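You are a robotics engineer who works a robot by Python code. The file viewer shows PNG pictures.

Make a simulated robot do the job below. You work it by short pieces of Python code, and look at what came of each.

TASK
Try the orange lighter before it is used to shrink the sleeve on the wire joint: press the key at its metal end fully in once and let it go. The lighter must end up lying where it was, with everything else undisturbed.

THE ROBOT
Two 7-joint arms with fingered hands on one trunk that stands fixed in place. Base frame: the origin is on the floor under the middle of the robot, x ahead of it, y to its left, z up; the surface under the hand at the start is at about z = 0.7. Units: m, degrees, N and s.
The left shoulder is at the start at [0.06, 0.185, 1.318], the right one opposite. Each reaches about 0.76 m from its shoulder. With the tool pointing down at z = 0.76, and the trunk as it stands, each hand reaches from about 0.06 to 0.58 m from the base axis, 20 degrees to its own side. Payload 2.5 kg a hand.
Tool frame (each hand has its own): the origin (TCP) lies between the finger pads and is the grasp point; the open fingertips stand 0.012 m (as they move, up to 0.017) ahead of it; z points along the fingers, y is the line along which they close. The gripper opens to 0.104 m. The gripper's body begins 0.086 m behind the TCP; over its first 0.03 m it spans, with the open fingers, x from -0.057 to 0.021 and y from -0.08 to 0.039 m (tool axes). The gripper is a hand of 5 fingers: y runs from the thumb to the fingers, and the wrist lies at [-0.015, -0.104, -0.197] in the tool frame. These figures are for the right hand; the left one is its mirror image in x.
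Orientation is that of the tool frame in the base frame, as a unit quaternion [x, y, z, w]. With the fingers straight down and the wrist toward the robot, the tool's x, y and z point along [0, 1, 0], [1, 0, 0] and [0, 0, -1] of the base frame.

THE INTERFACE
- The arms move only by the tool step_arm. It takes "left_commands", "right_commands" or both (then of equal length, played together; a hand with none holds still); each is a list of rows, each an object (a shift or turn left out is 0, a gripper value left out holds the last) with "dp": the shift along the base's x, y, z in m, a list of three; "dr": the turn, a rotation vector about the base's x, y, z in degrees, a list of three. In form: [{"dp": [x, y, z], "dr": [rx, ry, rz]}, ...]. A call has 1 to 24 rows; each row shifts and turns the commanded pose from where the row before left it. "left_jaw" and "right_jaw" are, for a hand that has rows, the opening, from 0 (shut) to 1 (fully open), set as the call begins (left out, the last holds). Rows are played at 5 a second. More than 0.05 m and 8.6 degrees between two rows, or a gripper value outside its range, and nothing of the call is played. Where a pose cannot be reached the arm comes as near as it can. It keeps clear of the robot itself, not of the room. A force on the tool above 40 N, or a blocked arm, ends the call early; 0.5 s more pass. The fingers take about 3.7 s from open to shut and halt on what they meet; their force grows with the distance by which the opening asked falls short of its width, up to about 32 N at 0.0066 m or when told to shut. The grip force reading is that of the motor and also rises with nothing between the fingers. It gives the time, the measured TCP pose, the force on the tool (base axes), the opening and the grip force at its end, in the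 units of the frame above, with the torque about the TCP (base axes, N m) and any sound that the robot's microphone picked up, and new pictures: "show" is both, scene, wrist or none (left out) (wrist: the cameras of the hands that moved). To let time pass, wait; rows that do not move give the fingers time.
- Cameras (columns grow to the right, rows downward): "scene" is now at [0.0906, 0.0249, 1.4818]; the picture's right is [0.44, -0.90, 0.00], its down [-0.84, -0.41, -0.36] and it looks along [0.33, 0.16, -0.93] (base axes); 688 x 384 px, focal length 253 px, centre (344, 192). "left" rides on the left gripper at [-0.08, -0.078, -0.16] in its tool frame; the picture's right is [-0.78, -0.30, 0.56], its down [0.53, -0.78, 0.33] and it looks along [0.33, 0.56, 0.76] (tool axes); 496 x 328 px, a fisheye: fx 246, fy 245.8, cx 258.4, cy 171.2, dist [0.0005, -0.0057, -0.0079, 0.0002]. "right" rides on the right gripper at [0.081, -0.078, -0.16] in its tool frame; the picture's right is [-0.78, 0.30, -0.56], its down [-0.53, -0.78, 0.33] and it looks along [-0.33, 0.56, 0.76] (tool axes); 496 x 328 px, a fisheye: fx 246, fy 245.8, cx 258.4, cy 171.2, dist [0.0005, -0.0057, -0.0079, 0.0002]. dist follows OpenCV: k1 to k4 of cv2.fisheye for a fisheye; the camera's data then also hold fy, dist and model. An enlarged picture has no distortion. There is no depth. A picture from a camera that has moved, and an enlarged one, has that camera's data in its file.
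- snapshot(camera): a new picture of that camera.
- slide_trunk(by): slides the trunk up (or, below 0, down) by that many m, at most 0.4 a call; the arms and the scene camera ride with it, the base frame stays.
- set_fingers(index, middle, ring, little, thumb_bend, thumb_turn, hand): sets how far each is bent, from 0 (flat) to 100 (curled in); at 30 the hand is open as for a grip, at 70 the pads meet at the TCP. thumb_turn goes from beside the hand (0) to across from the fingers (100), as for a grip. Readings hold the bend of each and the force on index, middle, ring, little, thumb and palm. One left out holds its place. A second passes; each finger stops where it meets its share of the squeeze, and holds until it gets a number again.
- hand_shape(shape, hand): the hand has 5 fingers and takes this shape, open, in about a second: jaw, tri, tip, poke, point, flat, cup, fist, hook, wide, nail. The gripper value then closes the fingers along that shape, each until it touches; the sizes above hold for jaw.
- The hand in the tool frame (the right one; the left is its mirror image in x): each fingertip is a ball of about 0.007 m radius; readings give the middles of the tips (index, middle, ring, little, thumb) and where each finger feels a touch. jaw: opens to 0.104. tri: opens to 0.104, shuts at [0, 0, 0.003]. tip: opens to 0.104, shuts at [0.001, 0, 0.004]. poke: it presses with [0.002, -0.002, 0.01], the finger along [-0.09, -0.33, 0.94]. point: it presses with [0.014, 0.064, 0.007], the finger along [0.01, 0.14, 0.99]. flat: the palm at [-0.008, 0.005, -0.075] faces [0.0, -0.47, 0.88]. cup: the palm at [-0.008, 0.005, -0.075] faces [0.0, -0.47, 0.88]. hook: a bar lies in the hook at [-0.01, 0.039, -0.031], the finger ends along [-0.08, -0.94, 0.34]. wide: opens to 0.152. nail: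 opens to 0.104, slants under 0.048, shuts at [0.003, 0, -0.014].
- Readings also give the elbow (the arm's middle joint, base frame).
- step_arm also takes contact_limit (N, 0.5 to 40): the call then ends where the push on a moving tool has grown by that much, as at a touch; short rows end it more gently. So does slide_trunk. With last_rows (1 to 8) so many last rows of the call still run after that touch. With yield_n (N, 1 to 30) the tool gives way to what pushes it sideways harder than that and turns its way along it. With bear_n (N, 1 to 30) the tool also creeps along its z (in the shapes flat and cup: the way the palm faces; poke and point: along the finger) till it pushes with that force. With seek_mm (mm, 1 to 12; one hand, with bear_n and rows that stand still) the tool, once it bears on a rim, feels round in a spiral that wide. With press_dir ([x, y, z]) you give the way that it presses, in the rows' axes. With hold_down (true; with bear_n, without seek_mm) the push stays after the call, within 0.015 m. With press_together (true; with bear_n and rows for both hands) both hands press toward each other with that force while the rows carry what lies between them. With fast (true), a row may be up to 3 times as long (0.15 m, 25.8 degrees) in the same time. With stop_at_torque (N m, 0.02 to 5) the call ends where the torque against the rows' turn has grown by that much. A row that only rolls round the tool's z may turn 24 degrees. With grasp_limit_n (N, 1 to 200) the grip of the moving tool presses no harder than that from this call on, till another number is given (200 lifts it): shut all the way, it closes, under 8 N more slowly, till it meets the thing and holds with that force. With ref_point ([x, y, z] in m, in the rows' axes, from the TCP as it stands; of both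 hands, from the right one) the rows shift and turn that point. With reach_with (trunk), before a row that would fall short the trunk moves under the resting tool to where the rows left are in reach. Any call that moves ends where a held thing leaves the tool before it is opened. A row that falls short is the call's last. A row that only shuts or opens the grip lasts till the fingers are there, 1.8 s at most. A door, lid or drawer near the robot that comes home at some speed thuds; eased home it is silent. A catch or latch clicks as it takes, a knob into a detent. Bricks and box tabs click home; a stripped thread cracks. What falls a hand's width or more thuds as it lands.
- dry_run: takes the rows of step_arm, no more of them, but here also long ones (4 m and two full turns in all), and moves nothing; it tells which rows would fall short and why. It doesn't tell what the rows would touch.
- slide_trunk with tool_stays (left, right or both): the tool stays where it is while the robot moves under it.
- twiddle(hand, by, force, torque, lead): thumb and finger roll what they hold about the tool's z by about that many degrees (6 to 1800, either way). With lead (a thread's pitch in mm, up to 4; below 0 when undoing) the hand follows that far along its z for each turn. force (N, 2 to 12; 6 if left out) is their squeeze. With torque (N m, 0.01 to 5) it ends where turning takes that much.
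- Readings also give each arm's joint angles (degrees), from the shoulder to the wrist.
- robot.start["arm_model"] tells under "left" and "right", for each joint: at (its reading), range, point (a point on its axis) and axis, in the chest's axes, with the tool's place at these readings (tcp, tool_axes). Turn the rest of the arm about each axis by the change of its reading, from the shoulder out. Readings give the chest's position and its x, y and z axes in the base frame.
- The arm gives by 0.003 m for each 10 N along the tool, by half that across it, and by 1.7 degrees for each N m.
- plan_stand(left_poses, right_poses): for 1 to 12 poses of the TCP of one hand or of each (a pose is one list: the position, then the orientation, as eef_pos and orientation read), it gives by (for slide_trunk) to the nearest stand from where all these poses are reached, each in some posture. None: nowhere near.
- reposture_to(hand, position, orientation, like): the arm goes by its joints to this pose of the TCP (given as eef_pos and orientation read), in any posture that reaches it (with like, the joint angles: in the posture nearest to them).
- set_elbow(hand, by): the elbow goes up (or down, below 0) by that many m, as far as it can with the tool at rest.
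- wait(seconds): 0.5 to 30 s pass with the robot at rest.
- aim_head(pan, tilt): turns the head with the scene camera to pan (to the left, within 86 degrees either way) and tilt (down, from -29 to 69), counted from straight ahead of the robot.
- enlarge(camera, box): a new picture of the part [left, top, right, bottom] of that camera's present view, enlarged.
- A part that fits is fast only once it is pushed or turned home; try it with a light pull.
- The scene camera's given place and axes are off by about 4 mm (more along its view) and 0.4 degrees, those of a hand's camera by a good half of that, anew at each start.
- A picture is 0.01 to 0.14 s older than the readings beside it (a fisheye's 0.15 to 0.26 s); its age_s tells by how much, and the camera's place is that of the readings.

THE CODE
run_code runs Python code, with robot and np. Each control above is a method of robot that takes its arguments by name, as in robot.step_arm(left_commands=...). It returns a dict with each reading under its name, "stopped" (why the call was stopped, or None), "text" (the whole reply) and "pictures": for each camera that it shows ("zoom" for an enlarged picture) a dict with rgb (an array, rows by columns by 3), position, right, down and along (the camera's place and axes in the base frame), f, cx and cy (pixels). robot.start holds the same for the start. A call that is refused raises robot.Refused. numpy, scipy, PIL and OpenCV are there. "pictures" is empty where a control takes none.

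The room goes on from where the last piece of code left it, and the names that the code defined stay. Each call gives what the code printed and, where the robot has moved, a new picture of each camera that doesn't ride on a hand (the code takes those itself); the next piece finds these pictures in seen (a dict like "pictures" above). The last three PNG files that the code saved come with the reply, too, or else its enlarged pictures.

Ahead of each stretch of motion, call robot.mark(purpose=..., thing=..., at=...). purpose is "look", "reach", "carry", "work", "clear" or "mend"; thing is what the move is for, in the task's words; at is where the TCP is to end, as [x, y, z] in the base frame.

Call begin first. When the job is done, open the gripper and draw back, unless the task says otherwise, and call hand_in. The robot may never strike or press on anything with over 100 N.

Request:
begin()

```text
The code runs in /workdir/runs/start0.
time: 0.0
left_eef_pos: [0.3143, 0.082, 0.9011]
left_orientation: [0.707, 0.707, 0.0, 0.0]
left_ft_force: [-0.4, 0.0, -0.6]
left_wrist_torque: [-0.01, 0.01, 0.01]
left_width: 0.104
left_grip_force: 0.2
left_shape: jaw
left_bend: [30.0, 30.0, 30.0, 30.0, 30.0, 97.0]
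left_finger forces: [0.0, 0.0, 0.1, 0.0, 0.0, 0.0]
left_fingertips: [[-0.0054, 0.0581, 0.0026], [0.0112, 0.0596, 0.0044], [0.0285, 0.06, -0.0001], [0.043, 0.0573, -0.0197], [0.0, -0.0585, 0.0021]]
left_joint angles: [-20.3, 9.8, -27.6, 125.3, -19.0, -70.4, 30.0]
left_elbow: [-0.0183, 0.2206, 1.0618]
right_eef_pos: [0.3179, -0.215, 0.9741]
right_orientation: [0.706, 0.709, 0.0, 0.0]
right_ft_force: [-0.4, 0.3, -0.8]
right_wrist_torque: [0.0, -0.01, -0.03]
right_width: 0.1038
right_grip_force: 0.1
right_shape: jaw
right_bend: [30.0, 30.0, 30.0, 30.0, 30.0, 97.0]
right_finger forces: [0.0, 0.0, 0.0, 0.0, 0.1, 0.1]
right_fingertips: [[0.006, 0.0583, 0.0026], [-0.0113, 0.0588, 0.0043], [-0.0278, 0.0596, -0.0002], [-0.0432, 0.057, -0.0198], [0.0004, -0.0588, 0.0019]]
right_joint angles: [-24.3, 42.9, -4.3, 140.6, 15.9, -72.6, 35.9]
right_elbow: [-0.0018, -0.3669, 1.1279]
trunk travel left (down, up): [-0.713, 0.227]
chest position: [-0.0002, -0.0001, 1.317]
chest axes: [[1.0, 0.0002, 0.0], [-0.0002, 1.0, 0.0], [0.0, 0.0, 1.0]]
head pan, tilt: [26.2, 68.8]
at 0 s; pictures: scene
```

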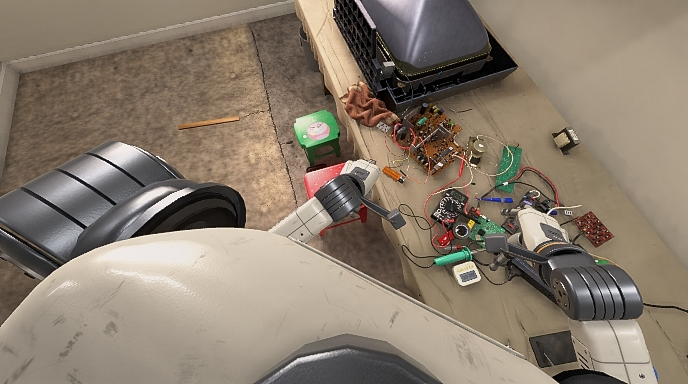

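```python
from PIL import Image
import numpy as np
print(robot.start.keys())
p=robot.start['pictures']['scene']
print({k:v for k,v in p.items() if k!='rgb'})
r=robot.enlarge(camera='scene', box=[360,140,440,200]); z=r['pictures']['zoom']
print({k:v for k,v in z.items() if k!='rgb'}, z['rgb'].shape)
Image.fromarray(z['rgb']).save('z1.png')
r2=robot.enlarge(camera='scene', box=[320,80,580,300]); z2=r2['pictures']['zoom']
Image.fromarray(z2['rgb']).save('z2.png')
r3=robot.snapshot(camera='left'); l=r3['pictures']['left']
print({k:v for k,v in l.items() if k!='rgb'})
Image.fromarray(l['rgb']).save('l.png')
```

```text
dict_keys(['stopped', 'text', 'time', 'left_eef_pos', 'left_orientation', 'left_ft_force', 'left_wrist_torque', 'left_width', 'left_grip_force', 'left_shape', 'left_bend', 'left_finger forces', 'left_fingertips', 'left_joint angles', 'left_elbow', 'right_eef_pos', 'right_orientation', 'right_ft_force', 'right_wrist_torque', 'right_width', 'right_grip_force', 'right_shape', 'right_bend', 'right_finger forces', 'right_fingertips', 'right_joint angles', 'right_elbow', 'trunk travel left (down, up)', 'chest position', 'chest axes', 'head pan, tilt', 'pictures', 'arm_model'])
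{'position': array([0.0906, 0.0249, 1.4818]), 'right': array([ 0.442, -0.897,  0.   ]), 'down': array([-0.8361, -0.4119, -0.3624]), 'along': array([ 0.325 ,  0.1601, -0.932 ]), 'f': 253.0, 'cx': 344.0, 'cy': 192.0, 'age_s': 0.044}
{'position': array([0.0906, 0.0249, 1.4818]), 'right': array([ 0.442, -0.897,  0.   ]), 'down': array([-0.8361, -0.4119, -0.3624]), 'along': array([ 0.325 ,  0.1601, -0.932 ]), 'f': 1619.2, 'cx': -14.4, 'cy': 332.8, 'age_s': 0.044} (384, 688, 3)
{'position': array([0.2361, 0.0018, 1.061 ]), 'right': array([-0.2964, -0.7751, -0.558 ]), 'down': array([-0.7772,  0.5353, -0.3307]), 'along': array([ 0.555 ,  0.3357, -0.7611]), 'f': 246.0, 'cx': 258.4, 'cy': 171.2, 'fy': 245.8, 'dist': array([ 0.0005, -0.0057, -0.0079,  0.0002]), 'model': 'fisheye', 'age_s': 0.211}
at 0 s; pictures: z1.png, z2.png, l.png
```

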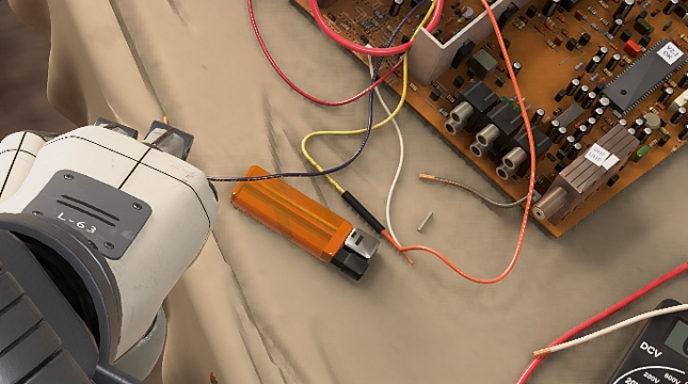

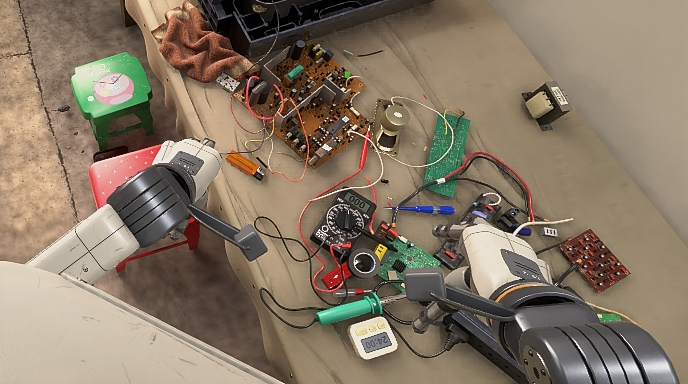

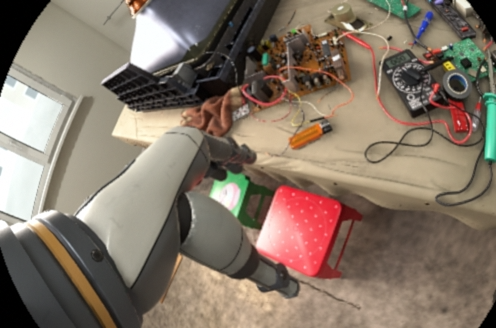

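```python
r=robot.enlarge(camera='scene', box=[378,161,412,187]); zs=r['pictures']['zoom']
print({k:v for k,v in zs.items() if k!='rgb'}, zs['rgb'].shape)
Image.fromarray(zs['rgb']).save('z1.png')
r=robot.enlarge(camera='left', box=[275,105,350,160]); zl=r['pictures']['zoom']
print({k:v for k,v in zl.items() if k!='rgb'}, zl['rgb'].shape)
Image.fromarray(zl['rgb']).save('z2.png')
r3=robot.snapshot(camera='right'); rr=r3['pictures']['right']
print({k:v for k,v in rr.items() if k!='rgb'})
Image.fromarray(rr['rgb']).save('r.png')
```

```text
{'position': array([0.0906, 0.0249, 1.4818]), 'right': array([ 0.442, -0.897,  0.   ]), 'down': array([-0.8361, -0.4119, -0.3624]), 'along': array([ 0.325 ,  0.1601, -0.932 ]), 'f': 3736.6, 'cx': -409.2, 'cy': 457.8, 'age_s': 0.044} (384, 688, 3)
{'position': array([0.2361, 0.0018, 1.061 ]), 'right': array([-0.2964, -0.7751, -0.558 ]), 'down': array([-0.7772,  0.5353, -0.3307]), 'along': array([ 0.555 ,  0.3357, -0.7611]), 'f': 1487.4, 'cx': -100.7, 'cy': 497.4, 'age_s': 0.211} (496, 496, 3)
{'position': array([ 0.2387, -0.1337,  1.1345]), 'right': array([ 0.2964, -0.7753,  0.5577]), 'down': array([-0.7766, -0.5356, -0.3318]), 'along': array([ 0.5559, -0.3347, -0.7609]), 'f': 246.0, 'cx': 258.4, 'cy': 171.2, 'fy': 245.8, 'dist': array([ 0.0005, -0.0057, -0.0079,  0.0002]), 'model': 'fisheye', 'age_s': 0.17}
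at 0 s; pictures: z1.png, z2.png, r.png
```

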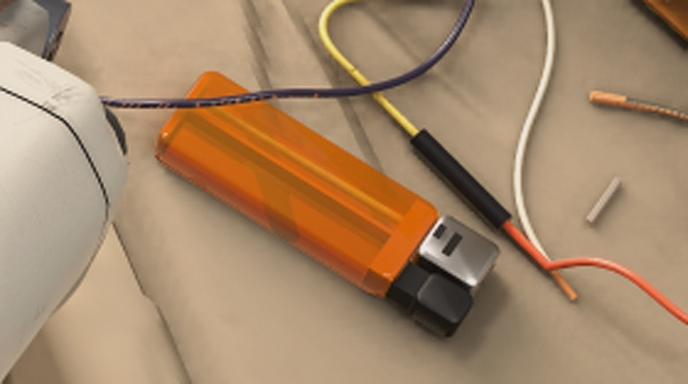

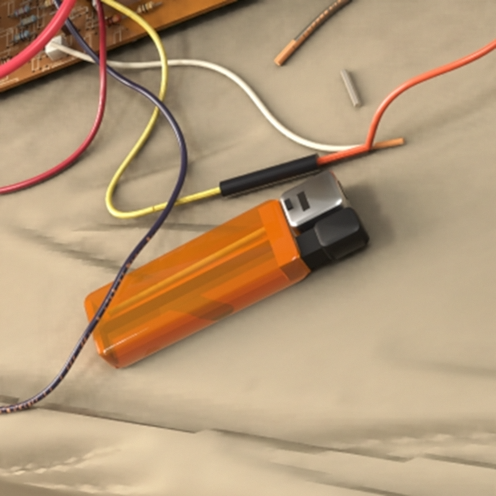

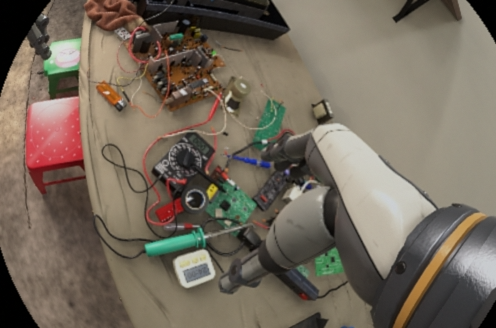

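```python
r=robot.enlarge(camera='right', box=[80,65,145,125]); zr=r['pictures']['zoom']
print({k:v for k,v in zr.items() if k!='rgb'}, zr['rgb'].shape)
Image.fromarray(zr['rgb']).resize((992,992),Image.LANCZOS).save('z1.png')
r=robot.enlarge(camera='left', box=[240,70,370,190]); zl2=r['pictures']['zoom']
print({k:v for k,v in zl2.items() if k!='rgb'}, zl2['rgb'].shape)
Image.fromarray(zl2['rgb']).resize((992,992),Image.LANCZOS).save('z2.png')
Image.fromarray(zl['rgb']).resize((992,992),Image.LANCZOS).save('z3.png')
```

```text
{'position': array([ 0.2387, -0.1337,  1.1345]), 'right': array([ 0.2964, -0.7753,  0.5577]), 'down': array([-0.7766, -0.5356, -0.3318]), 'along': array([ 0.5559, -0.3347, -0.7609]), 'f': 1050.1, 'cx': 1024.5, 'cy': 660.8, 'age_s': 0.17} (496, 496, 3)
{'position': array([0.2361, 0.0018, 1.061 ]), 'right': array([-0.2964, -0.7751, -0.558 ]), 'down': array([-0.7772,  0.5353, -0.3307]), 'along': array([ 0.555 ,  0.3357, -0.7611]), 'f': 826.0, 'cx': 65.3, 'cy': 409.0, 'age_s': 0.211} (496, 496, 3)
at 0 s; pictures: z1.png, z2.png, z3.png
```

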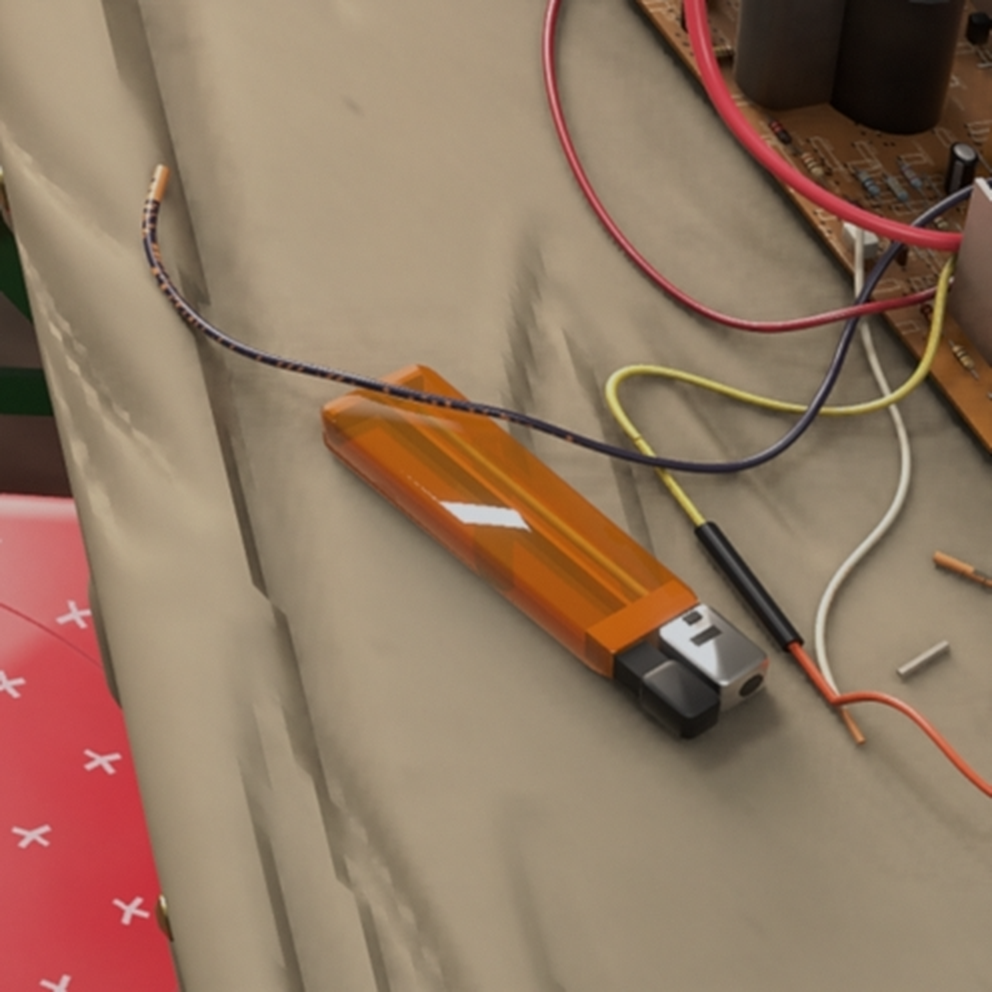

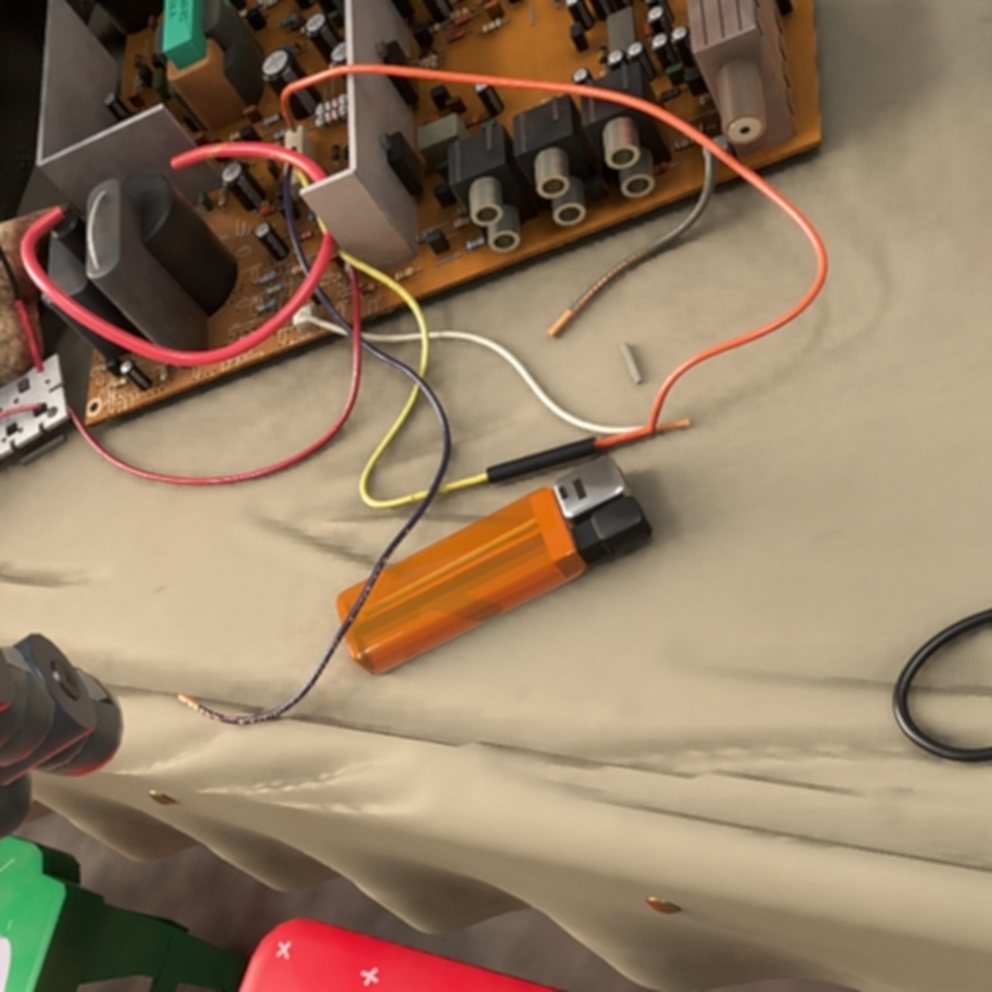

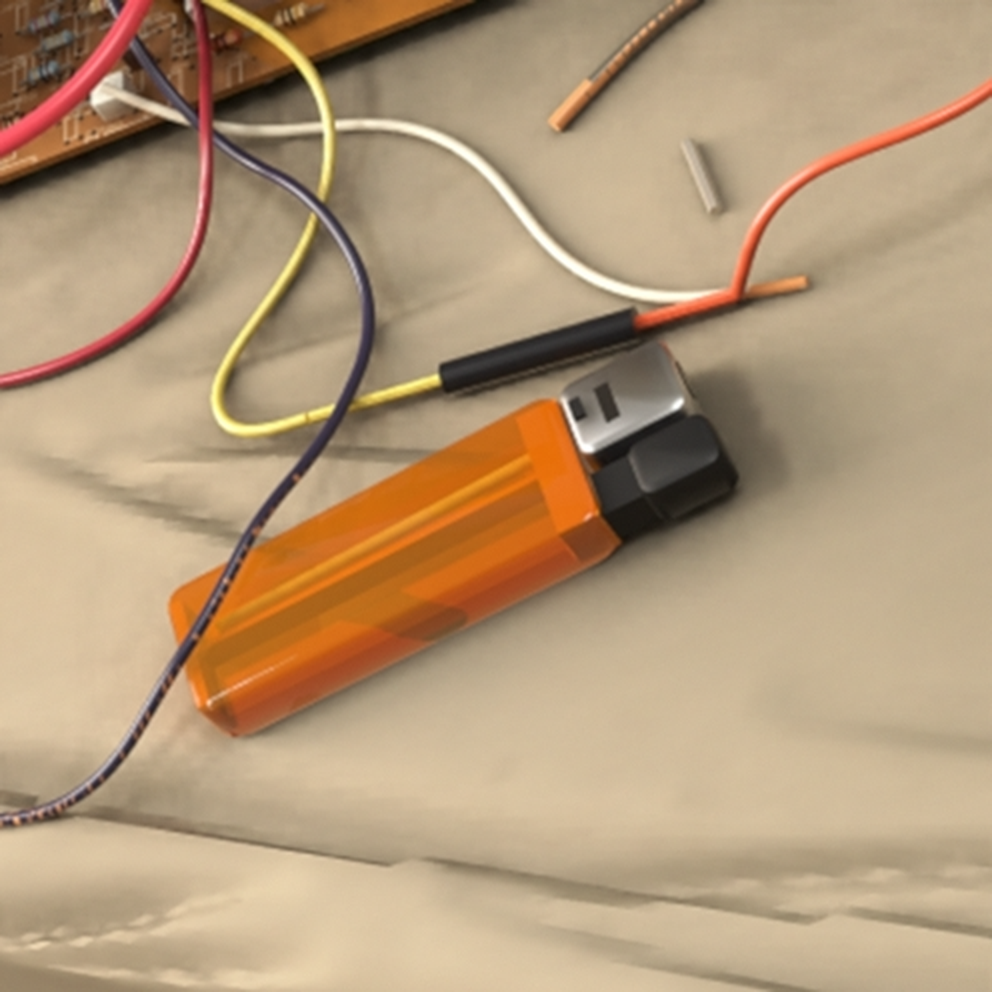

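```python
def ray(c,u,v):
    d=c['right']*(u-c['cx'])/c['f']+c['down']*(v-c['cy'])/c['f']+c['along']
    return np.array(c['position']),d/np.linalg.norm(d)
def tri(*obs):
    A=np.zeros((3,3));b=np.zeros(3);R=[]
    for c,u,v in obs:
        o,d=ray(c,u,v);M=np.eye(3)-np.outer(d,d);A+=M;b+=M@o;R.append((o,M))
    x=np.linalg.solve(A,b)
    return x.round(4),[round(float(np.linalg.norm(M@(x-o)))*1000,1) for o,M in R]
def onz(c,u,v,z):
    o,d=ray(c,u,v);return (o+d*(z-o[2])/d[2]).round(4)
def proj(c,p):
    q=np.array(p)-c['position'];a=q@c['along']
    return np.array([c['cx']+c['f']*(q@c['right'])/a,c['cy']+c['f']*(q@c['down'])/a])
P={'slot':((452,244),(606,401),(706,636)),'slot2':((440,231),(577,407),(692,617)),'cu':((575,298),(806,283),(861,741)),
'g1':((619,181),(687,143),(946,647)),'g2':((590,221),(714,210),(901,673)),'sl1':((417,135),(442,378),(704,528)),'sl2':((504,223),(634,321),(794,643)),'cu2':((591,97),(553,125),(936,558))}
for k,(s,l_,r_) in P.items():
    S=(zs,*s);L=(zl,l_[0]/2,l_[1]/2);Rr=(zr,r_[0]/2,r_[1]/2)
    print(k,tri(S,L,Rr),'LR',tri(L,Rr),'SL',tri(S,L))
print('blue tip',tri((zr,161/2,168/2),(zl2,181/2,698/2)))
```

```text
slot (array([0.4937, 0.0069, 0.7143]), [3.2, 2.5, 2.9]) LR (array([0.5034, 0.0098, 0.7025]), [0.6, 0.6]) SL (array([0.4796, 0.0075, 0.7343]), [1.5, 1.5])
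slot2 (array([0.4948, 0.0105, 0.7156]), [3.2, 2.5, 2.9]) LR (array([0.5045, 0.0135, 0.7039]), [0.6, 0.6]) SL (array([0.481 , 0.0109, 0.735 ]), [1.4, 1.4])
cu (array([ 0.4988, -0.0232,  0.704 ]), [3.4, 2.5, 3.1]) LR (array([ 0.508 , -0.0211,  0.6928]), [1.0, 1.0]) SL (array([ 0.4875, -0.0218,  0.7194]), [2.0, 2.0])
g1 (array([ 0.5306, -0.0219,  0.7045]), [3.2, 2.7, 2.8]) LR (array([ 0.5414, -0.0198,  0.6924]), [0.4, 0.4]) SL (array([ 0.519 , -0.0204,  0.7191]), [2.1, 2.1])
g2 (array([ 0.5183, -0.0194,  0.7042]), [3.3, 2.6, 3.0]) LR (array([ 0.5289, -0.0172,  0.6921]), [0.8, 0.8]) SL (array([ 0.5069, -0.0181,  0.7189]), [2.1, 2.1])
sl1 (array([0.5194, 0.024 , 0.7073]), [3.1, 2.7, 2.9]) LR (array([0.531 , 0.0277, 0.6939]), [0.4, 0.4]) SL (array([0.5058, 0.024 , 0.7254]), [1.4, 1.4])
sl2 (array([ 0.5083, -0.0021,  0.7065]), [3.5, 2.6, 3.2]) LR (array([5.190e-01, 6.000e-04, 6.939e-01]), [0.7, 0.7]) SL (array([ 0.4938, -0.0011,  0.7261]), [1.6, 1.6])
cu2 (array([ 0.5473, -0.0086,  0.7059]), [3.3, 2.8, 3.1]) LR (array([ 0.5599, -0.006 ,  0.6926]), [0.4, 0.4]) SL (array([ 0.5351, -0.0074,  0.7206]), [1.9, 1.9])
blue tip (array([0.5335, 0.1367, 0.6892]), [0.4, 0.4])
at 0 s; pictures: none, as the robot has not moved
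```

```python
import cv2
from scipy.spatial.transform import Rotation as Rot
def ortho(c,z,x0=0.44,x1=0.58,y0=-0.05,y1=0.13,s=4000,grid=0.01):
    # picture: up = +x, left = +y
    xs=np.arange(x1,x0,-1/s);ys=np.arange(y1,y0,-1/s)
    Y,X=np.meshgrid(ys,xs);Q=np.stack([X,Y,np.full_like(X,z)],-1)-c['position']
    a=Q@c['along'];u=c['cx']+c['f']*(Q@c['right'])/a;v=c['cy']+c['f']*(Q@c['down'])/a
    im=cv2.remap(c['rgb'],u.astype('f4'),v.astype('f4'),cv2.INTER_CUBIC).copy()
    for x in np.arange(np.ceil(x0/grid)*grid,x1,grid):
        r=int(round((x1-x)*s));cv2.line(im,(0,r),(8,r),(0,255,255),1);cv2.putText(im,'%.2f'%x,(10,r+4),0,0.35,(0,255,255),1)
    for y in np.arange(np.ceil(y0/grid)*grid,y1,grid):
        r=int(round((y1-y)*s));cv2.line(im,(r,0),(r,8),(0,255,255),1);cv2.putText(im,'%.2f'%y,(r-12,20),0,0.35,(0,255,255),1)
    return im
Image.fromarray(np.vstack([ortho(zl2,0.703),ortho(zr,0.703)])).save('o.png')
# blue wire: epipolar match between right and left views
wr=np.array([(150,230),(170,295),(230,345),(320,372),(400,392),(500,413),(570,438),(650,461),(720,467),(790,440),(830,380),(860,300),(900,240)])/2
wl=np.array([(200,708),(240,720),(290,705),(320,668),(345,628),(370,585),(395,543),(425,505),(443,465),(445,430),(430,393),(400,366),(360,342),(330,310),(300,260),(288,200)])/2
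t=np.linspace(0,len(wl)-1,600);wli=np.stack([np.interp(t,np.arange(len(wl)),wl[:,i]) for i in (0,1)],1)
for q in wr:
    res=[tri((zr,*q),(zl2,*w)) for w in wli]
    res=[r for r in res if 0.68<r[0][2]<0.76]
    print(q,min(res,key=lambda r:r[1][0]))
for n,pt in dict(bot_far=(172,598),bot_near=(207,705),top_far=(556,400),top_near=(600,515),hood_far=(660,345),hood_near=(688,405),key_in=(700,418),key_out=(720,458)).items():
    print(n,onz(zl,pt[0]/2,pt[1]/2,0.703))
print(robot.start['arm_model']['right'])
```

```text
[ 75. 115.] (array([0.5185, 0.1272, 0.6924]), [0.0, 0.0])
[ 85.  147.5] (array([0.5061, 0.114 , 0.6965]), [0.0, 0.0])
[115.  172.5] (array([0.5108, 0.1077, 0.6856]), [0.0, 0.0])
[160. 186.] (array([0.4872, 0.0708, 0.7334]), [0.0, 0.0])
[200. 196.] (array([0.4972, 0.0644, 0.7266]), [0.0, 0.0])
[250.  206.5] (array([0.509 , 0.0546, 0.7208]), [0.4, 0.4])
[285. 219.] (array([0.5017, 0.0367, 0.7387]), [0.0, 0.0])
[325.  230.5] (array([0.5307, 0.0395, 0.7044]), [0.0, 0.0])
[360.  233.5] (array([0.5455, 0.0339, 0.6956]), [0.0, 0.0])
[395. 220.] (array([0.5622, 0.0293, 0.6953]), [0.0, 0.0])
[415. 190.] (array([0.5803, 0.0322, 0.6977]), [0.0, 0.0])
[430. 150.] (array([0.6006, 0.0387, 0.7019]), [0.1, 0.1])
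[450. 120.] (array([0.6144, 0.0392, 0.7107]), [0.1, 0.1])
bot_far [0.5188 0.0778 0.703 ]
bot_near [0.4983 0.0805 0.703 ]
top_far [0.5077 0.0152 0.703 ]
top_near [0.4866 0.0187 0.703 ]
hood_far [ 5.051e-01 -6.000e-04  7.030e-01]
hood_near [0.4937 0.0009 0.703 ]
key_in [4.907e-01 6.000e-04 7.030e-01]
key_out [0.4832 0.0014 0.703 ]
{'at': [-24.32, 42.88, -4.29, 140.6, 15.86, -72.59, 35.91], 'range': [[-66.0, 170.0], [-23.0, 147.0], [-147.0, 147.0], [2.0, 144.0], [-164.0, 164.0], [-115.0, 115.0], [-172.0, 172.0]], 'point': [[0.06, -0.1262, 0.0], [0.06, -0.185, 0.0], [0.0355, -0.2401, -0.0541], [-0.0037, -0.3676, -0.1894], [0.0724, -0.3288, -0.1862], [0.2133, -0.2297, -0.1463], [0.2464, -0.2296, -0.1902]], 'axis': [[0.0, -1.0, 0.0], [-0.9112, 0.0, 0.4119], [-0.3018, -0.6804, -0.6678], [0.3476, -0.7308, 0.5875], [0.7967, 0.5606, 0.2259], [0.4695, -0.8094, 0.3528], [0.6015, 0.0007, -0.7989]], 'slides': [False, False, False, False, False, False, False], 'tcp': [0.3176, -0.2146, -0.3435], 'tool_axes': [[-0.0011, 1.0, 0.0], [1.0, 0.0011, -0.0004], [-0.0004, 0.0, -1.0]]}
at 0 s; pictures: o.png
```

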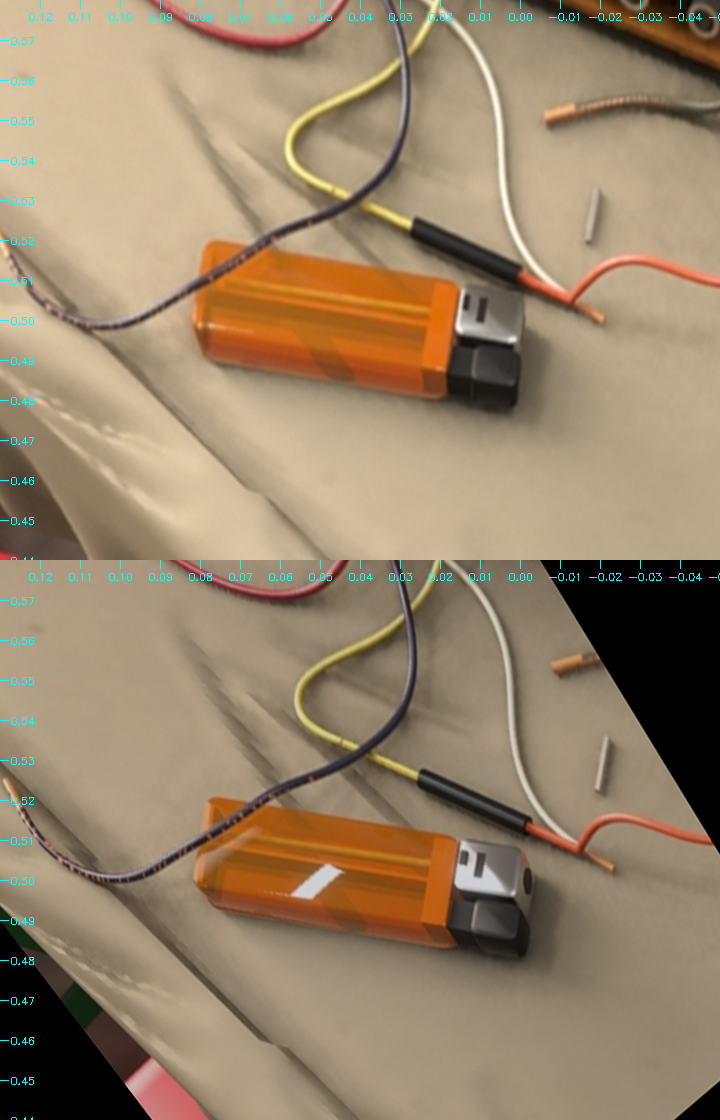

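```python
r=robot.enlarge(camera='right', box=[190,110,390,310]); f1=r['pictures']['zoom']
Image.fromarray(f1['rgb']).resize((992,992),Image.LANCZOS).save('z1.png')
r=robot.enlarge(camera='left', box=[140,110,340,310]); f2=r['pictures']['zoom']
Image.fromarray(f2['rgb']).resize((992,992),Image.LANCZOS).save('z2.png')
def frame(yaw,lean,pitch=0):
    y=np.array([np.cos(np.radians(yaw)),np.sin(np.radians(yaw)),0]);z=np.array([0,0,-1.]);x=np.cross(y,z)
    R=Rot.from_matrix(np.stack([x,y,z],1))
    return R*Rot.from_euler('y',-lean,degrees=True)*Rot.from_euler('x',pitch,degrees=True)
def rows(p0,R0,p1,R1,n=None,ms=0.04,ma=8):
    d=np.array(p1)-np.array(p0);rv=(R1*R0.inv()).as_rotvec(degrees=True)
    n=n or max(1,int(np.ceil(max(np.linalg.norm(d)/ms,np.linalg.norm(rv)/ma))))
    return [{'dp':(d/n).tolist(),'dr':(rv/n).tolist()} for _ in range(n)]
p0=np.array(robot.start['right_eef_pos']);R0=Rot.from_quat(robot.start['right_orientation'])
for lean in (0,10,20,30):
    R1=frame(79.5,lean);pt=np.array([0.494,0.041,0.705]);ph=pt-0.08*R1.apply([0,0,1])
    d=robot.dry_run(right_commands=rows(p0,R0,ph,R1)+rows(ph,R1,pt,R1))
    print(lean,R1.apply([0,0,1]).round(2),d['text'])
```

```text
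0 [ 0.  0. -1.] right hand would fall short: row 10, 11, 12 (row 10: the arm is stretched; short by 0.023 m and 5.0 degrees; the last pose is in reach with the trunk moved by -0.25 m; with reach_with the robot looks for a place from which the rows are in reach)
right fingertips at the last pose, as now bent (base frame): [[0.498, 0.1, 0.702], [0.515, 0.097, 0.701], [0.532, 0.094, 0.705], [0.546, 0.09, 0.724], [0.483, -0.017, 0.703]]
10 [ 0.17 -0.03 -0.98] right hand would fall short: row 11, 12, 13 (row 11: the arm is stretched; short by 0.018 m and 0.0 degrees; the last pose is in reach with the trunk moved by -0.15 m; with reach_with the robot looks for a place from which the rows are in reach)
right fingertips at the last pose, as now bent (base frame): [[0.499, 0.1, 0.701], [0.516, 0.098, 0.703], [0.532, 0.095, 0.71], [0.542, 0.091, 0.732], [0.483, -0.016, 0.703]]
20 [ 0.34 -0.06 -0.94] right hand would fall short: row 13, 14 (row 13: the arm is stretched; short by 0.021 m and 0.0 degrees; the last pose is in reach with the trunk moved by -0.15 m; with reach_with the robot looks for a place from which the rows are in reach)
right fingertips at the last pose, as now bent (base frame): [[0.5, 0.099, 0.7], [0.517, 0.097, 0.705], [0.531, 0.094, 0.715], [0.538, 0.091, 0.738], [0.484, -0.017, 0.703]]
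30 [ 0.49 -0.09 -0.87] right hand would fall short: row 13 (row 13: the arm is stretched; short by 0.035 m and 0.0 degrees; the last pose is in reach with the trunk moved by -0.1 m; with reach_with the robot looks for a place from which the rows are in reach)
right fingertips at the last pose, as now bent (base frame): [[0.501, 0.099, 0.699], [0.516, 0.097, 0.707], [0.528, 0.095, 0.719], [0.531, 0.092, 0.743], [0.484, -0.017, 0.703]]
at 0 s; pictures: scene, z1.png, z2.png
```

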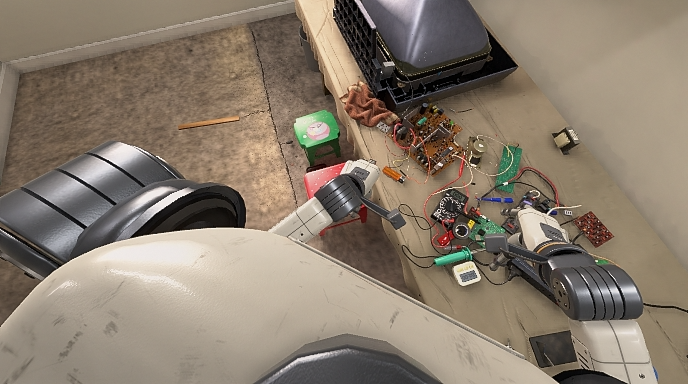

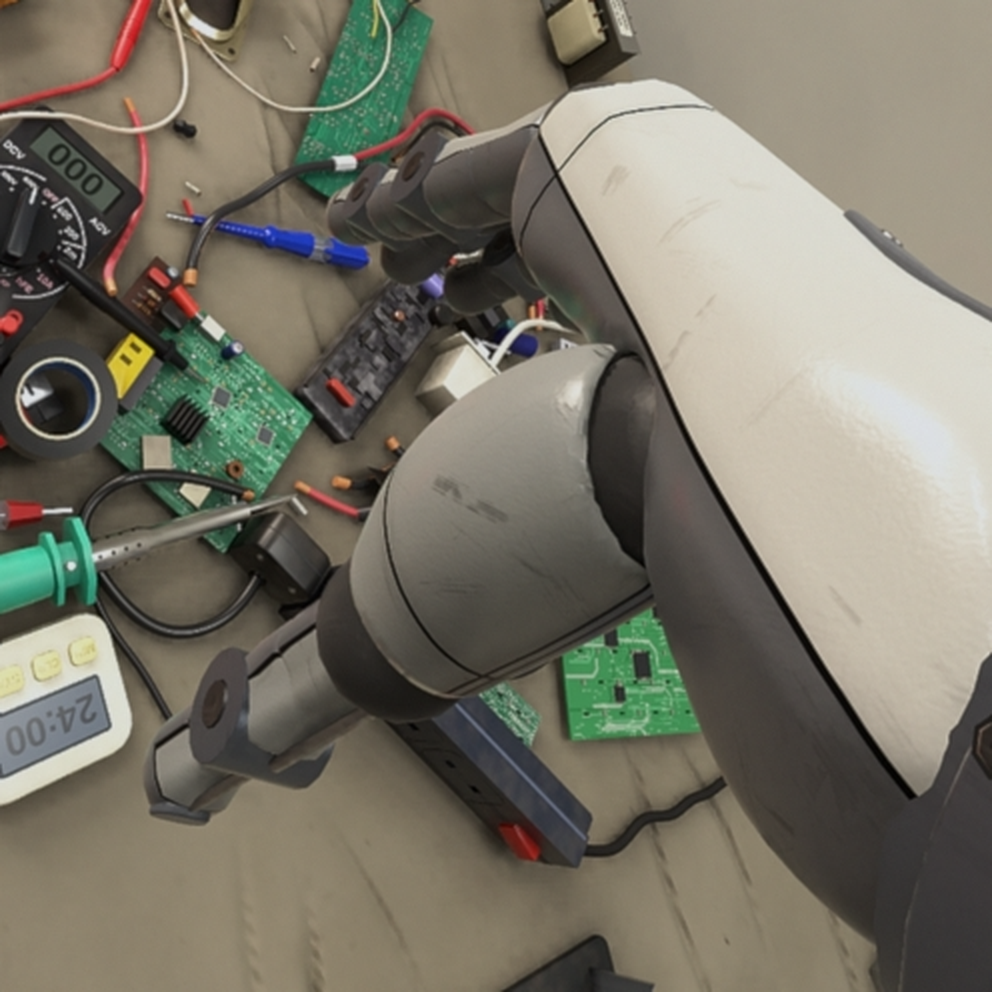

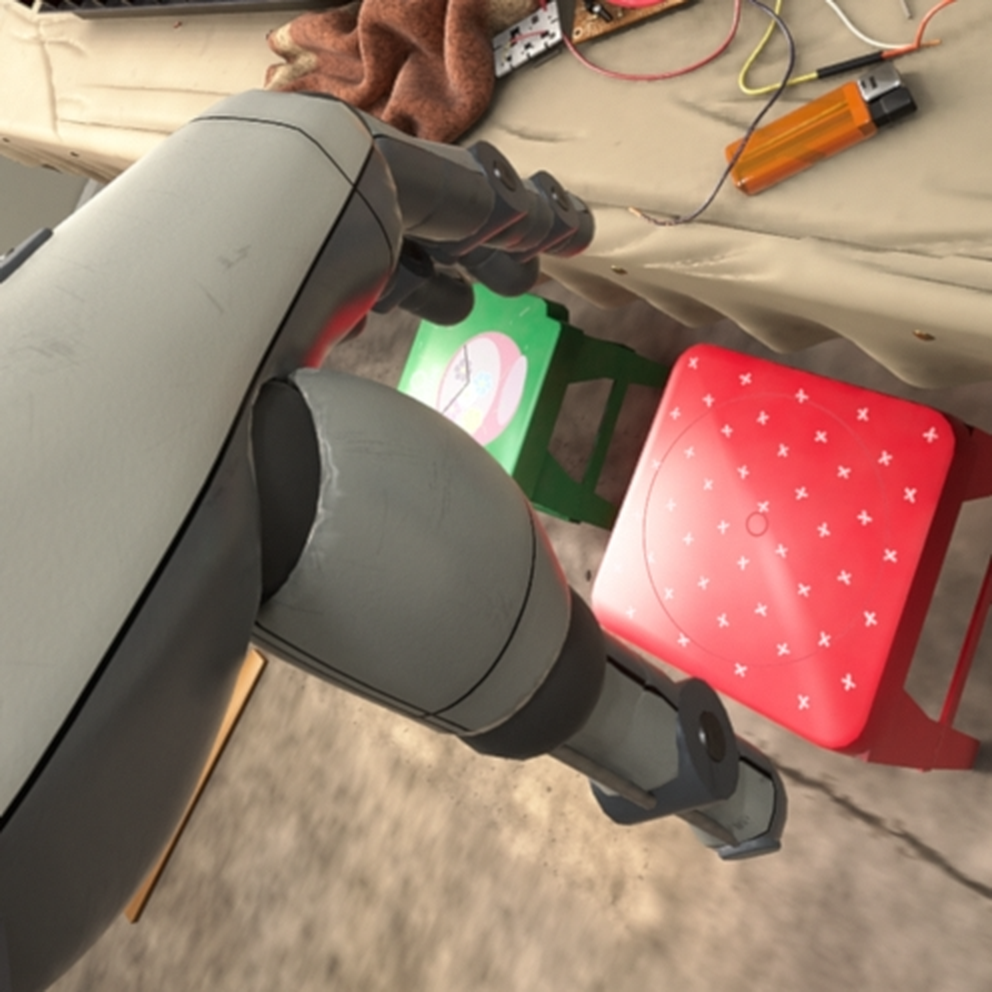

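```python
for lean in (10,15,20):
    R1=frame(79.5,lean)
    for pt in ([0.494,0.041,0.70],[0.504,0.045,0.69]):
        d=robot.plan_stand(right_poses=[pt+R1.as_quat().tolist()])
        print(lean,pt,d['text'])
print('edge',onz(zl2,130/2,690/2,0.695),onz(zl2,460/2,745/2,0.695),onz(zl2,990/2,870/2,0.695))
R1=frame(79.5,15);pt=np.array([0.492,0.040,0.705]);ph=pt-0.06*R1.apply([0,0,1])+[0,0,0.17]
print(ph,robot.dry_run(right_commands=rows(p0,R0,ph,R1)+rows(ph,R1,pt+[0.01,0,0.16],R1))['text'])
```

```text
10 [0.494, 0.041, 0.7] by: -0.4
10 [0.504, 0.045, 0.69] by: -0.4
15 [0.494, 0.041, 0.7] by: -0.3
15 [0.504, 0.045, 0.69] by: -0.4
20 [0.494, 0.041, 0.7] by: -0.3
20 [0.504, 0.045, 0.69] by: -0.3
edge [0.5424 0.1484 0.695 ] [0.4624 0.069  0.695 ] [ 0.3658 -0.0157  0.695 ]
[0.47673089 0.04282996 0.93295555] every row is in reach
right fingertips at the last pose, as now bent (base frame): [[0.507, 0.098, 0.861], [0.524, 0.096, 0.865], [0.539, 0.093, 0.873], [0.548, 0.089, 0.895], [0.491, -0.018, 0.864]]
at 0 s; pictures: scene
```

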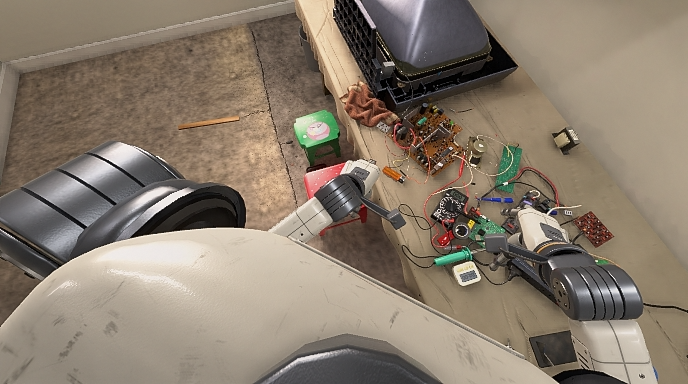

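```python
robot.mark(purpose='reach',thing='orange lighter',at=[0.492,0.040,0.705])
r=robot.hand_shape(shape='tip',hand='right');print(r['text'])
r=robot.enlarge(camera='right', box=[190,110,390,310]); f1=r['pictures']['zoom']
Image.fromarray(f1['rgb']).resize((992,992),Image.LANCZOS).save('z1.png')
```

```text
time: 0.9
left_eef_pos: [0.3143, 0.0819, 0.9011]
left_orientation: [0.707, 0.707, 0.0, 0.0]
left_ft_force: [-0.3, -0.3, 0.2]
left_wrist_torque: [-0.01, 0.0, -0.01]
left_width: 0.104
left_grip_force: 0.0
left_shape: jaw
left_bend: [30.0, 30.0, 30.0, 30.0, 30.0, 97.0]
left_finger forces: [0.0, 0.1, 0.0, 0.0, 0.0, 0.0]
left_fingertips: [[-0.0054, 0.0581, 0.0026], [0.0112, 0.0596, 0.0044], [0.0285, 0.06, -0.0001], [0.043, 0.0573, -0.0197], [0.0, -0.0585, 0.0021]]
left_joint angles: [-20.3, 9.8, -27.6, 125.3, -19.0, -70.4, 30.0]
left_elbow: [-0.0183, 0.2206, 1.0618]
right_eef_pos: [0.3178, -0.2151, 0.9742]
right_orientation: [0.706, 0.708, 0.0, 0.0]
right_ft_force: [-0.1, 0.1, 0.2]
right_wrist_torque: [0.0, 0.01, 0.01]
right_width: 0.1034
right_grip_force: 0.1
right_shape: tip
right_bend: [31.0, 90.0, 92.0, 92.0, 30.0, 97.0]
right_finger forces: [0.0, 0.0, 0.0, 0.0, 0.1, 0.0]
right_fingertips: [[0.0011, 0.0587, 0.0036], [-0.0091, -0.0038, -0.0417], [-0.0244, -0.0079, -0.0501], [-0.0357, -0.0099, -0.0545], [0.0004, -0.0588, 0.0019]]
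right_joint angles: [-24.3, 42.9, -4.3, 140.6, 15.8, -72.6, 35.9]
right_elbow: [-0.0018, -0.3669, 1.1279]
trunk travel left (down, up): [-0.713, 0.227]
chest position: [-0.0002, -0.0001, 1.317]
chest axes: [[1.0, 0.0, 0.0], [0.0, 1.0, 0.0], [0.0, 0.0, 1.0]]
head pan, tilt: [26.2, 68.8]
at 1 s; pictures: scene, z1.png
```

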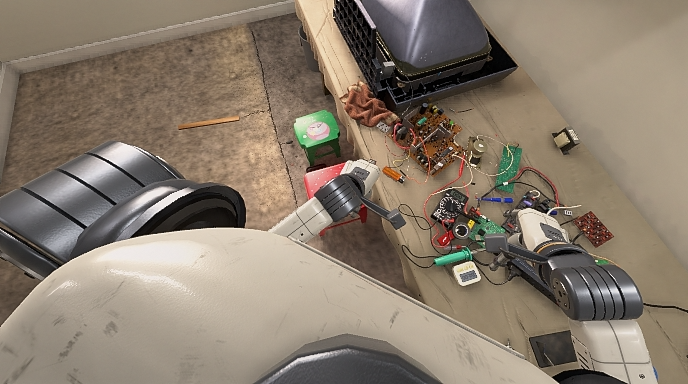

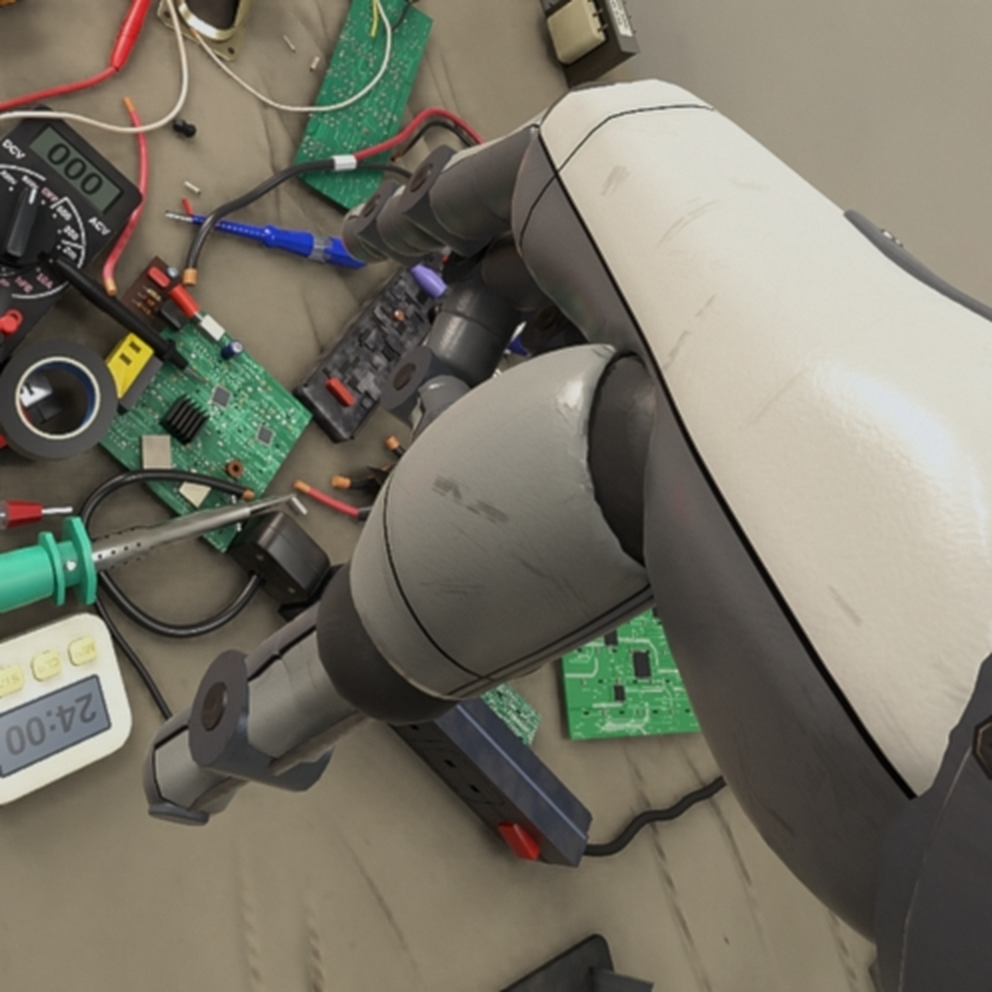

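```python
def pose(r,h='right'): return np.array(r[h+'_eef_pos']),Rot.from_quat(r[h+'_orientation'])
def show(r):
    print('stopped',r['stopped'])
    for line in r['text'].split('\n'):
        if not line.startswith(('left_','chest axes','head','trunk')): print(line)
p0=np.array([0.3178,-0.2151,0.9742]);R0=Rot.from_quat([0.706,0.708,0,0])
R1=frame(79.5,15);pt=np.array([0.492,0.040,0.705]);ph=pt-0.06*R1.apply([0,0,1])+[0,0,0.18]
n=12;t=np.linspace(0,1,n+1)
pts=np.stack([p0[0]+(ph[0]-p0[0])*(1-(1-t)**1.6),p0[1]+(ph[1]-p0[1])*t,p0[2]+(ph[2]-p0[2])*t],1)
rv=(R1*R0.inv()).as_rotvec(degrees=True)/n
cmd=[{'dp':d.tolist(),'dr':rv.tolist()} for d in np.diff(pts,axis=0)]
d=robot.dry_run(right_commands=cmd);print(d['text'])
if 'every row' in d['text']:
    r=robot.step_arm(right_commands=cmd,right_jaw=0.9,show='wrist');show(r);rA=r
    def fproj(c,p):
        q=np.array(p)-c['position'];v=np.array([q@c['right'],q@c['down'],q@c['along']])
        th=np.arctan2(np.hypot(v[0],v[1]),v[2]);k=c['dist'];td=th*(1+k[0]*th**2+k[1]*th**4+k[2]*th**6+k[3]*th**8)
        return np.array([c['cx'],c['cy']])+td*v[:2]/np.hypot(v[0],v[1])*[c['f'],c['fy']]
    def zoom(cam,p,h,name=None):
        c=robot.snapshot(camera=cam)['pictures'][cam]
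        u,v=fproj(c,p) if cam!='scene' else proj(c,p)
        z=robot.enlarge(camera=cam,box=[int(u-h),int(v-h),int(u+h),int(v+h)])['pictures']['zoom']
        if name: Image.fromarray(z['rgb']).resize((z['rgb'].shape[1]*2,z['rgb'].shape[0]*2),Image.LANCZOS).save(name)
        return z
    zA=zoom('right',[0.505,0.025,0.70],45,'z1.png')
    Image.fromarray(r['pictures']['right']['rgb']).save('r.png')
```

```text
every row is in reach
right fingertips at the last pose, as now bent (base frame): [[0.487, 0.1, 0.94], [0.474, 0.04, 0.986], [0.486, 0.033, 0.998], [0.495, 0.03, 1.006], [0.466, -0.015, 0.941]]
stopped None
time: 3.8
right_eef_pos: [0.4771, 0.043, 0.9428]
right_orientation: [0.089, 0.987, -0.011, 0.131]
right_ft_force: [-0.4, -0.9, -0.8]
right_wrist_torque: [0.02, 0.05, 0.02]
right_width: 0.0928
right_grip_force: 0.1
right_shape: tip
right_bend: [34.0, 93.0, 95.0, 96.0, 33.0, 98.0]
right_finger forces: [0.0, 0.1, 0.0, 0.0, 0.0, 0.0]
right_fingertips: [[-0.0007, 0.0542, 0.0041], [-0.0092, -0.0037, -0.0473], [-0.025, -0.0077, -0.0553], [-0.0368, -0.008, -0.0624], [-0.0002, -0.0556, 0.0023]]
right_joint angles: [39.3, 14.3, -52.8, 82.3, 48.4, -58.9, -39.2]
right_elbow: [0.24, -0.2355, 1.1228]
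right joints allow a turn about the tool's z of: [60.0, -70.0]
chest position: [-0.0003, -0.0003, 1.317]
at 4 s; pictures: scene, z1.png, r.png
```

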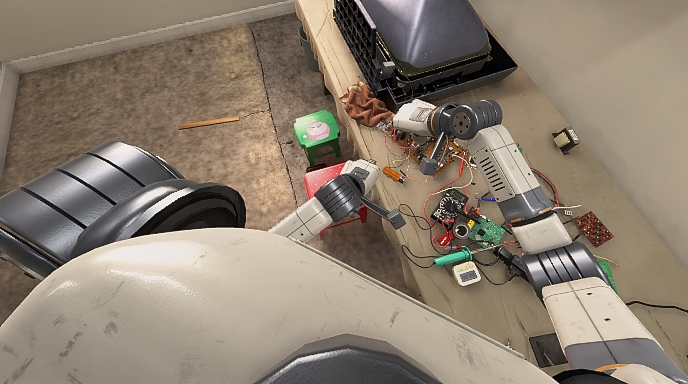

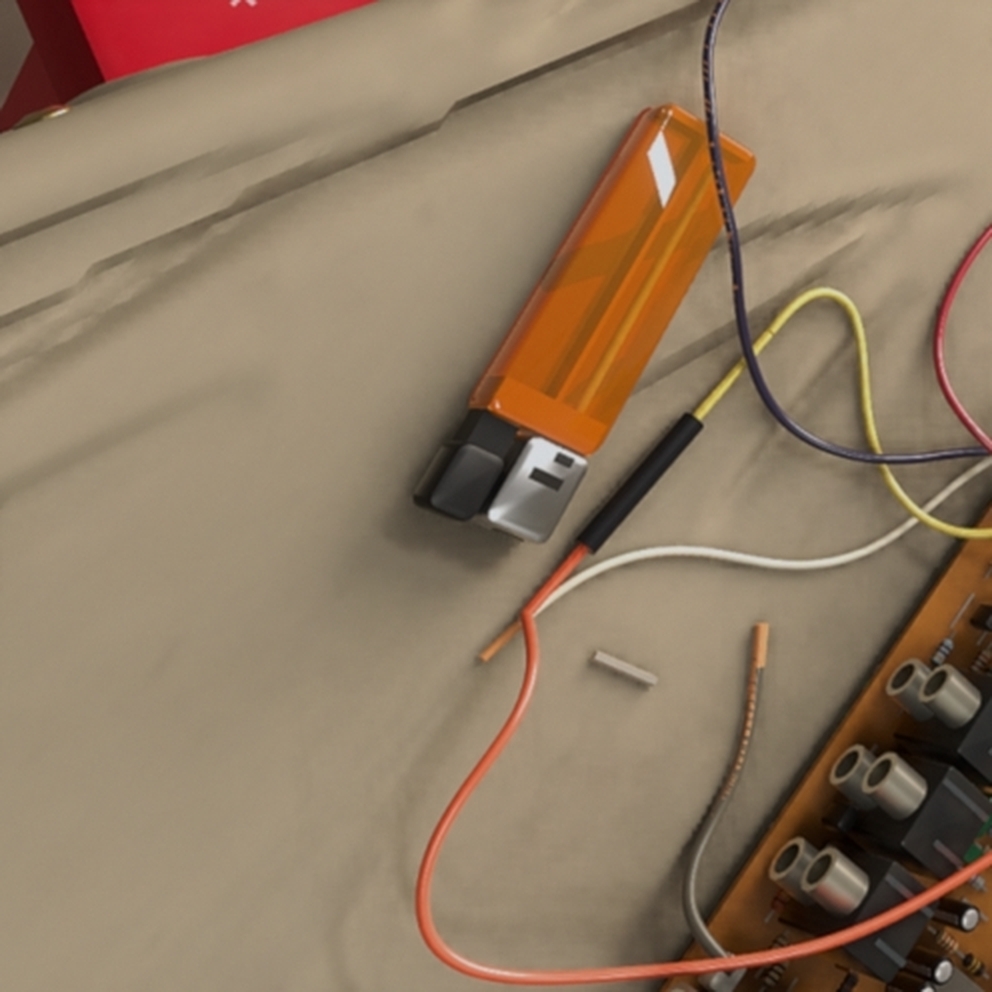

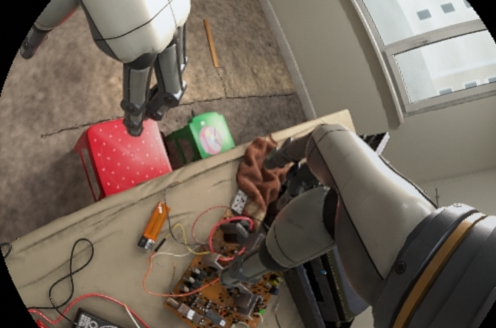

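```python
PA={'slot':(545,479),'slot2':(564,460),'cu':(482,659),'g1':(656,681),'g2':(596,657),'sl1':(693,420),'sl2':(587,545),'cu2':(762,624)}
for k,(s,l_,r_) in P.items():
    S=(zs,*s);L=(zl,l_[0]/2,l_[1]/2);Rr=(zr,r_[0]/2,r_[1]/2);A=(zA,PA[k][0]/2,PA[k][1]/2)
    print(k,tri(L,Rr,A),'RA',tri(A,Rr),'LA',tri(A,L))
```

```text
slot (array([0.5032, 0.012 , 0.7016]), [2.4, 2.1, 4.4]) RA (array([0.5086, 0.0154, 0.6908]), [2.8, 2.8]) LA (array([0.4968, 0.0124, 0.7117]), [3.0, 3.0])
slot2 (array([0.5048, 0.0159, 0.7024]), [2.5, 2.0, 4.4]) RA (array([0.5105, 0.0195, 0.6912]), [2.7, 2.7]) LA (array([0.4986, 0.0161, 0.712 ]), [3.1, 3.1])
cu (array([ 0.509 , -0.0189,  0.6903]), [2.7, 2.0, 4.2]) RA (array([ 0.5139, -0.0164,  0.6809]), [2.6, 2.6]) LA (array([ 0.5036, -0.0179,  0.6983]), [3.2, 3.2])
g1 (array([ 0.5439, -0.0171,  0.6883]), [3.0, 1.6, 4.5]) RA (array([ 0.552 , -0.0139,  0.6743]), [2.3, 2.3]) LA (array([ 0.5365, -0.0161,  0.6988]), [3.5, 3.5])
g2 (array([ 0.5302, -0.0148,  0.6892]), [2.7, 1.8, 4.2]) RA (array([ 0.5364, -0.0121,  0.6783]), [2.5, 2.5]) LA (array([ 0.5239, -0.014 ,  0.6981]), [3.2, 3.2])
sl1 (array([0.5308, 0.0301, 0.6929]), [2.5, 2.1, 4.5]) RA (array([0.538 , 0.0343, 0.68  ]), [2.8, 2.8]) LA (array([0.523 , 0.0298, 0.7043]), [3.1, 3.1])
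sl2 (array([0.5196, 0.0032, 0.6919]), [2.8, 2.1, 4.7]) RA (array([0.5262, 0.0067, 0.6797]), [2.8, 2.8]) LA (array([0.5126, 0.0037, 0.7025]), [3.4, 3.4])
cu2 (array([ 0.5616, -0.0033,  0.6894]), [2.9, 1.9, 4.7]) RA (array([5.710e-01, 5.000e-04, 6.744e-01]), [2.5, 2.5]) LA (array([ 0.5526, -0.0026,  0.7013]), [3.5, 3.5])
at 4 s; pictures: none, as the robot has not moved
```

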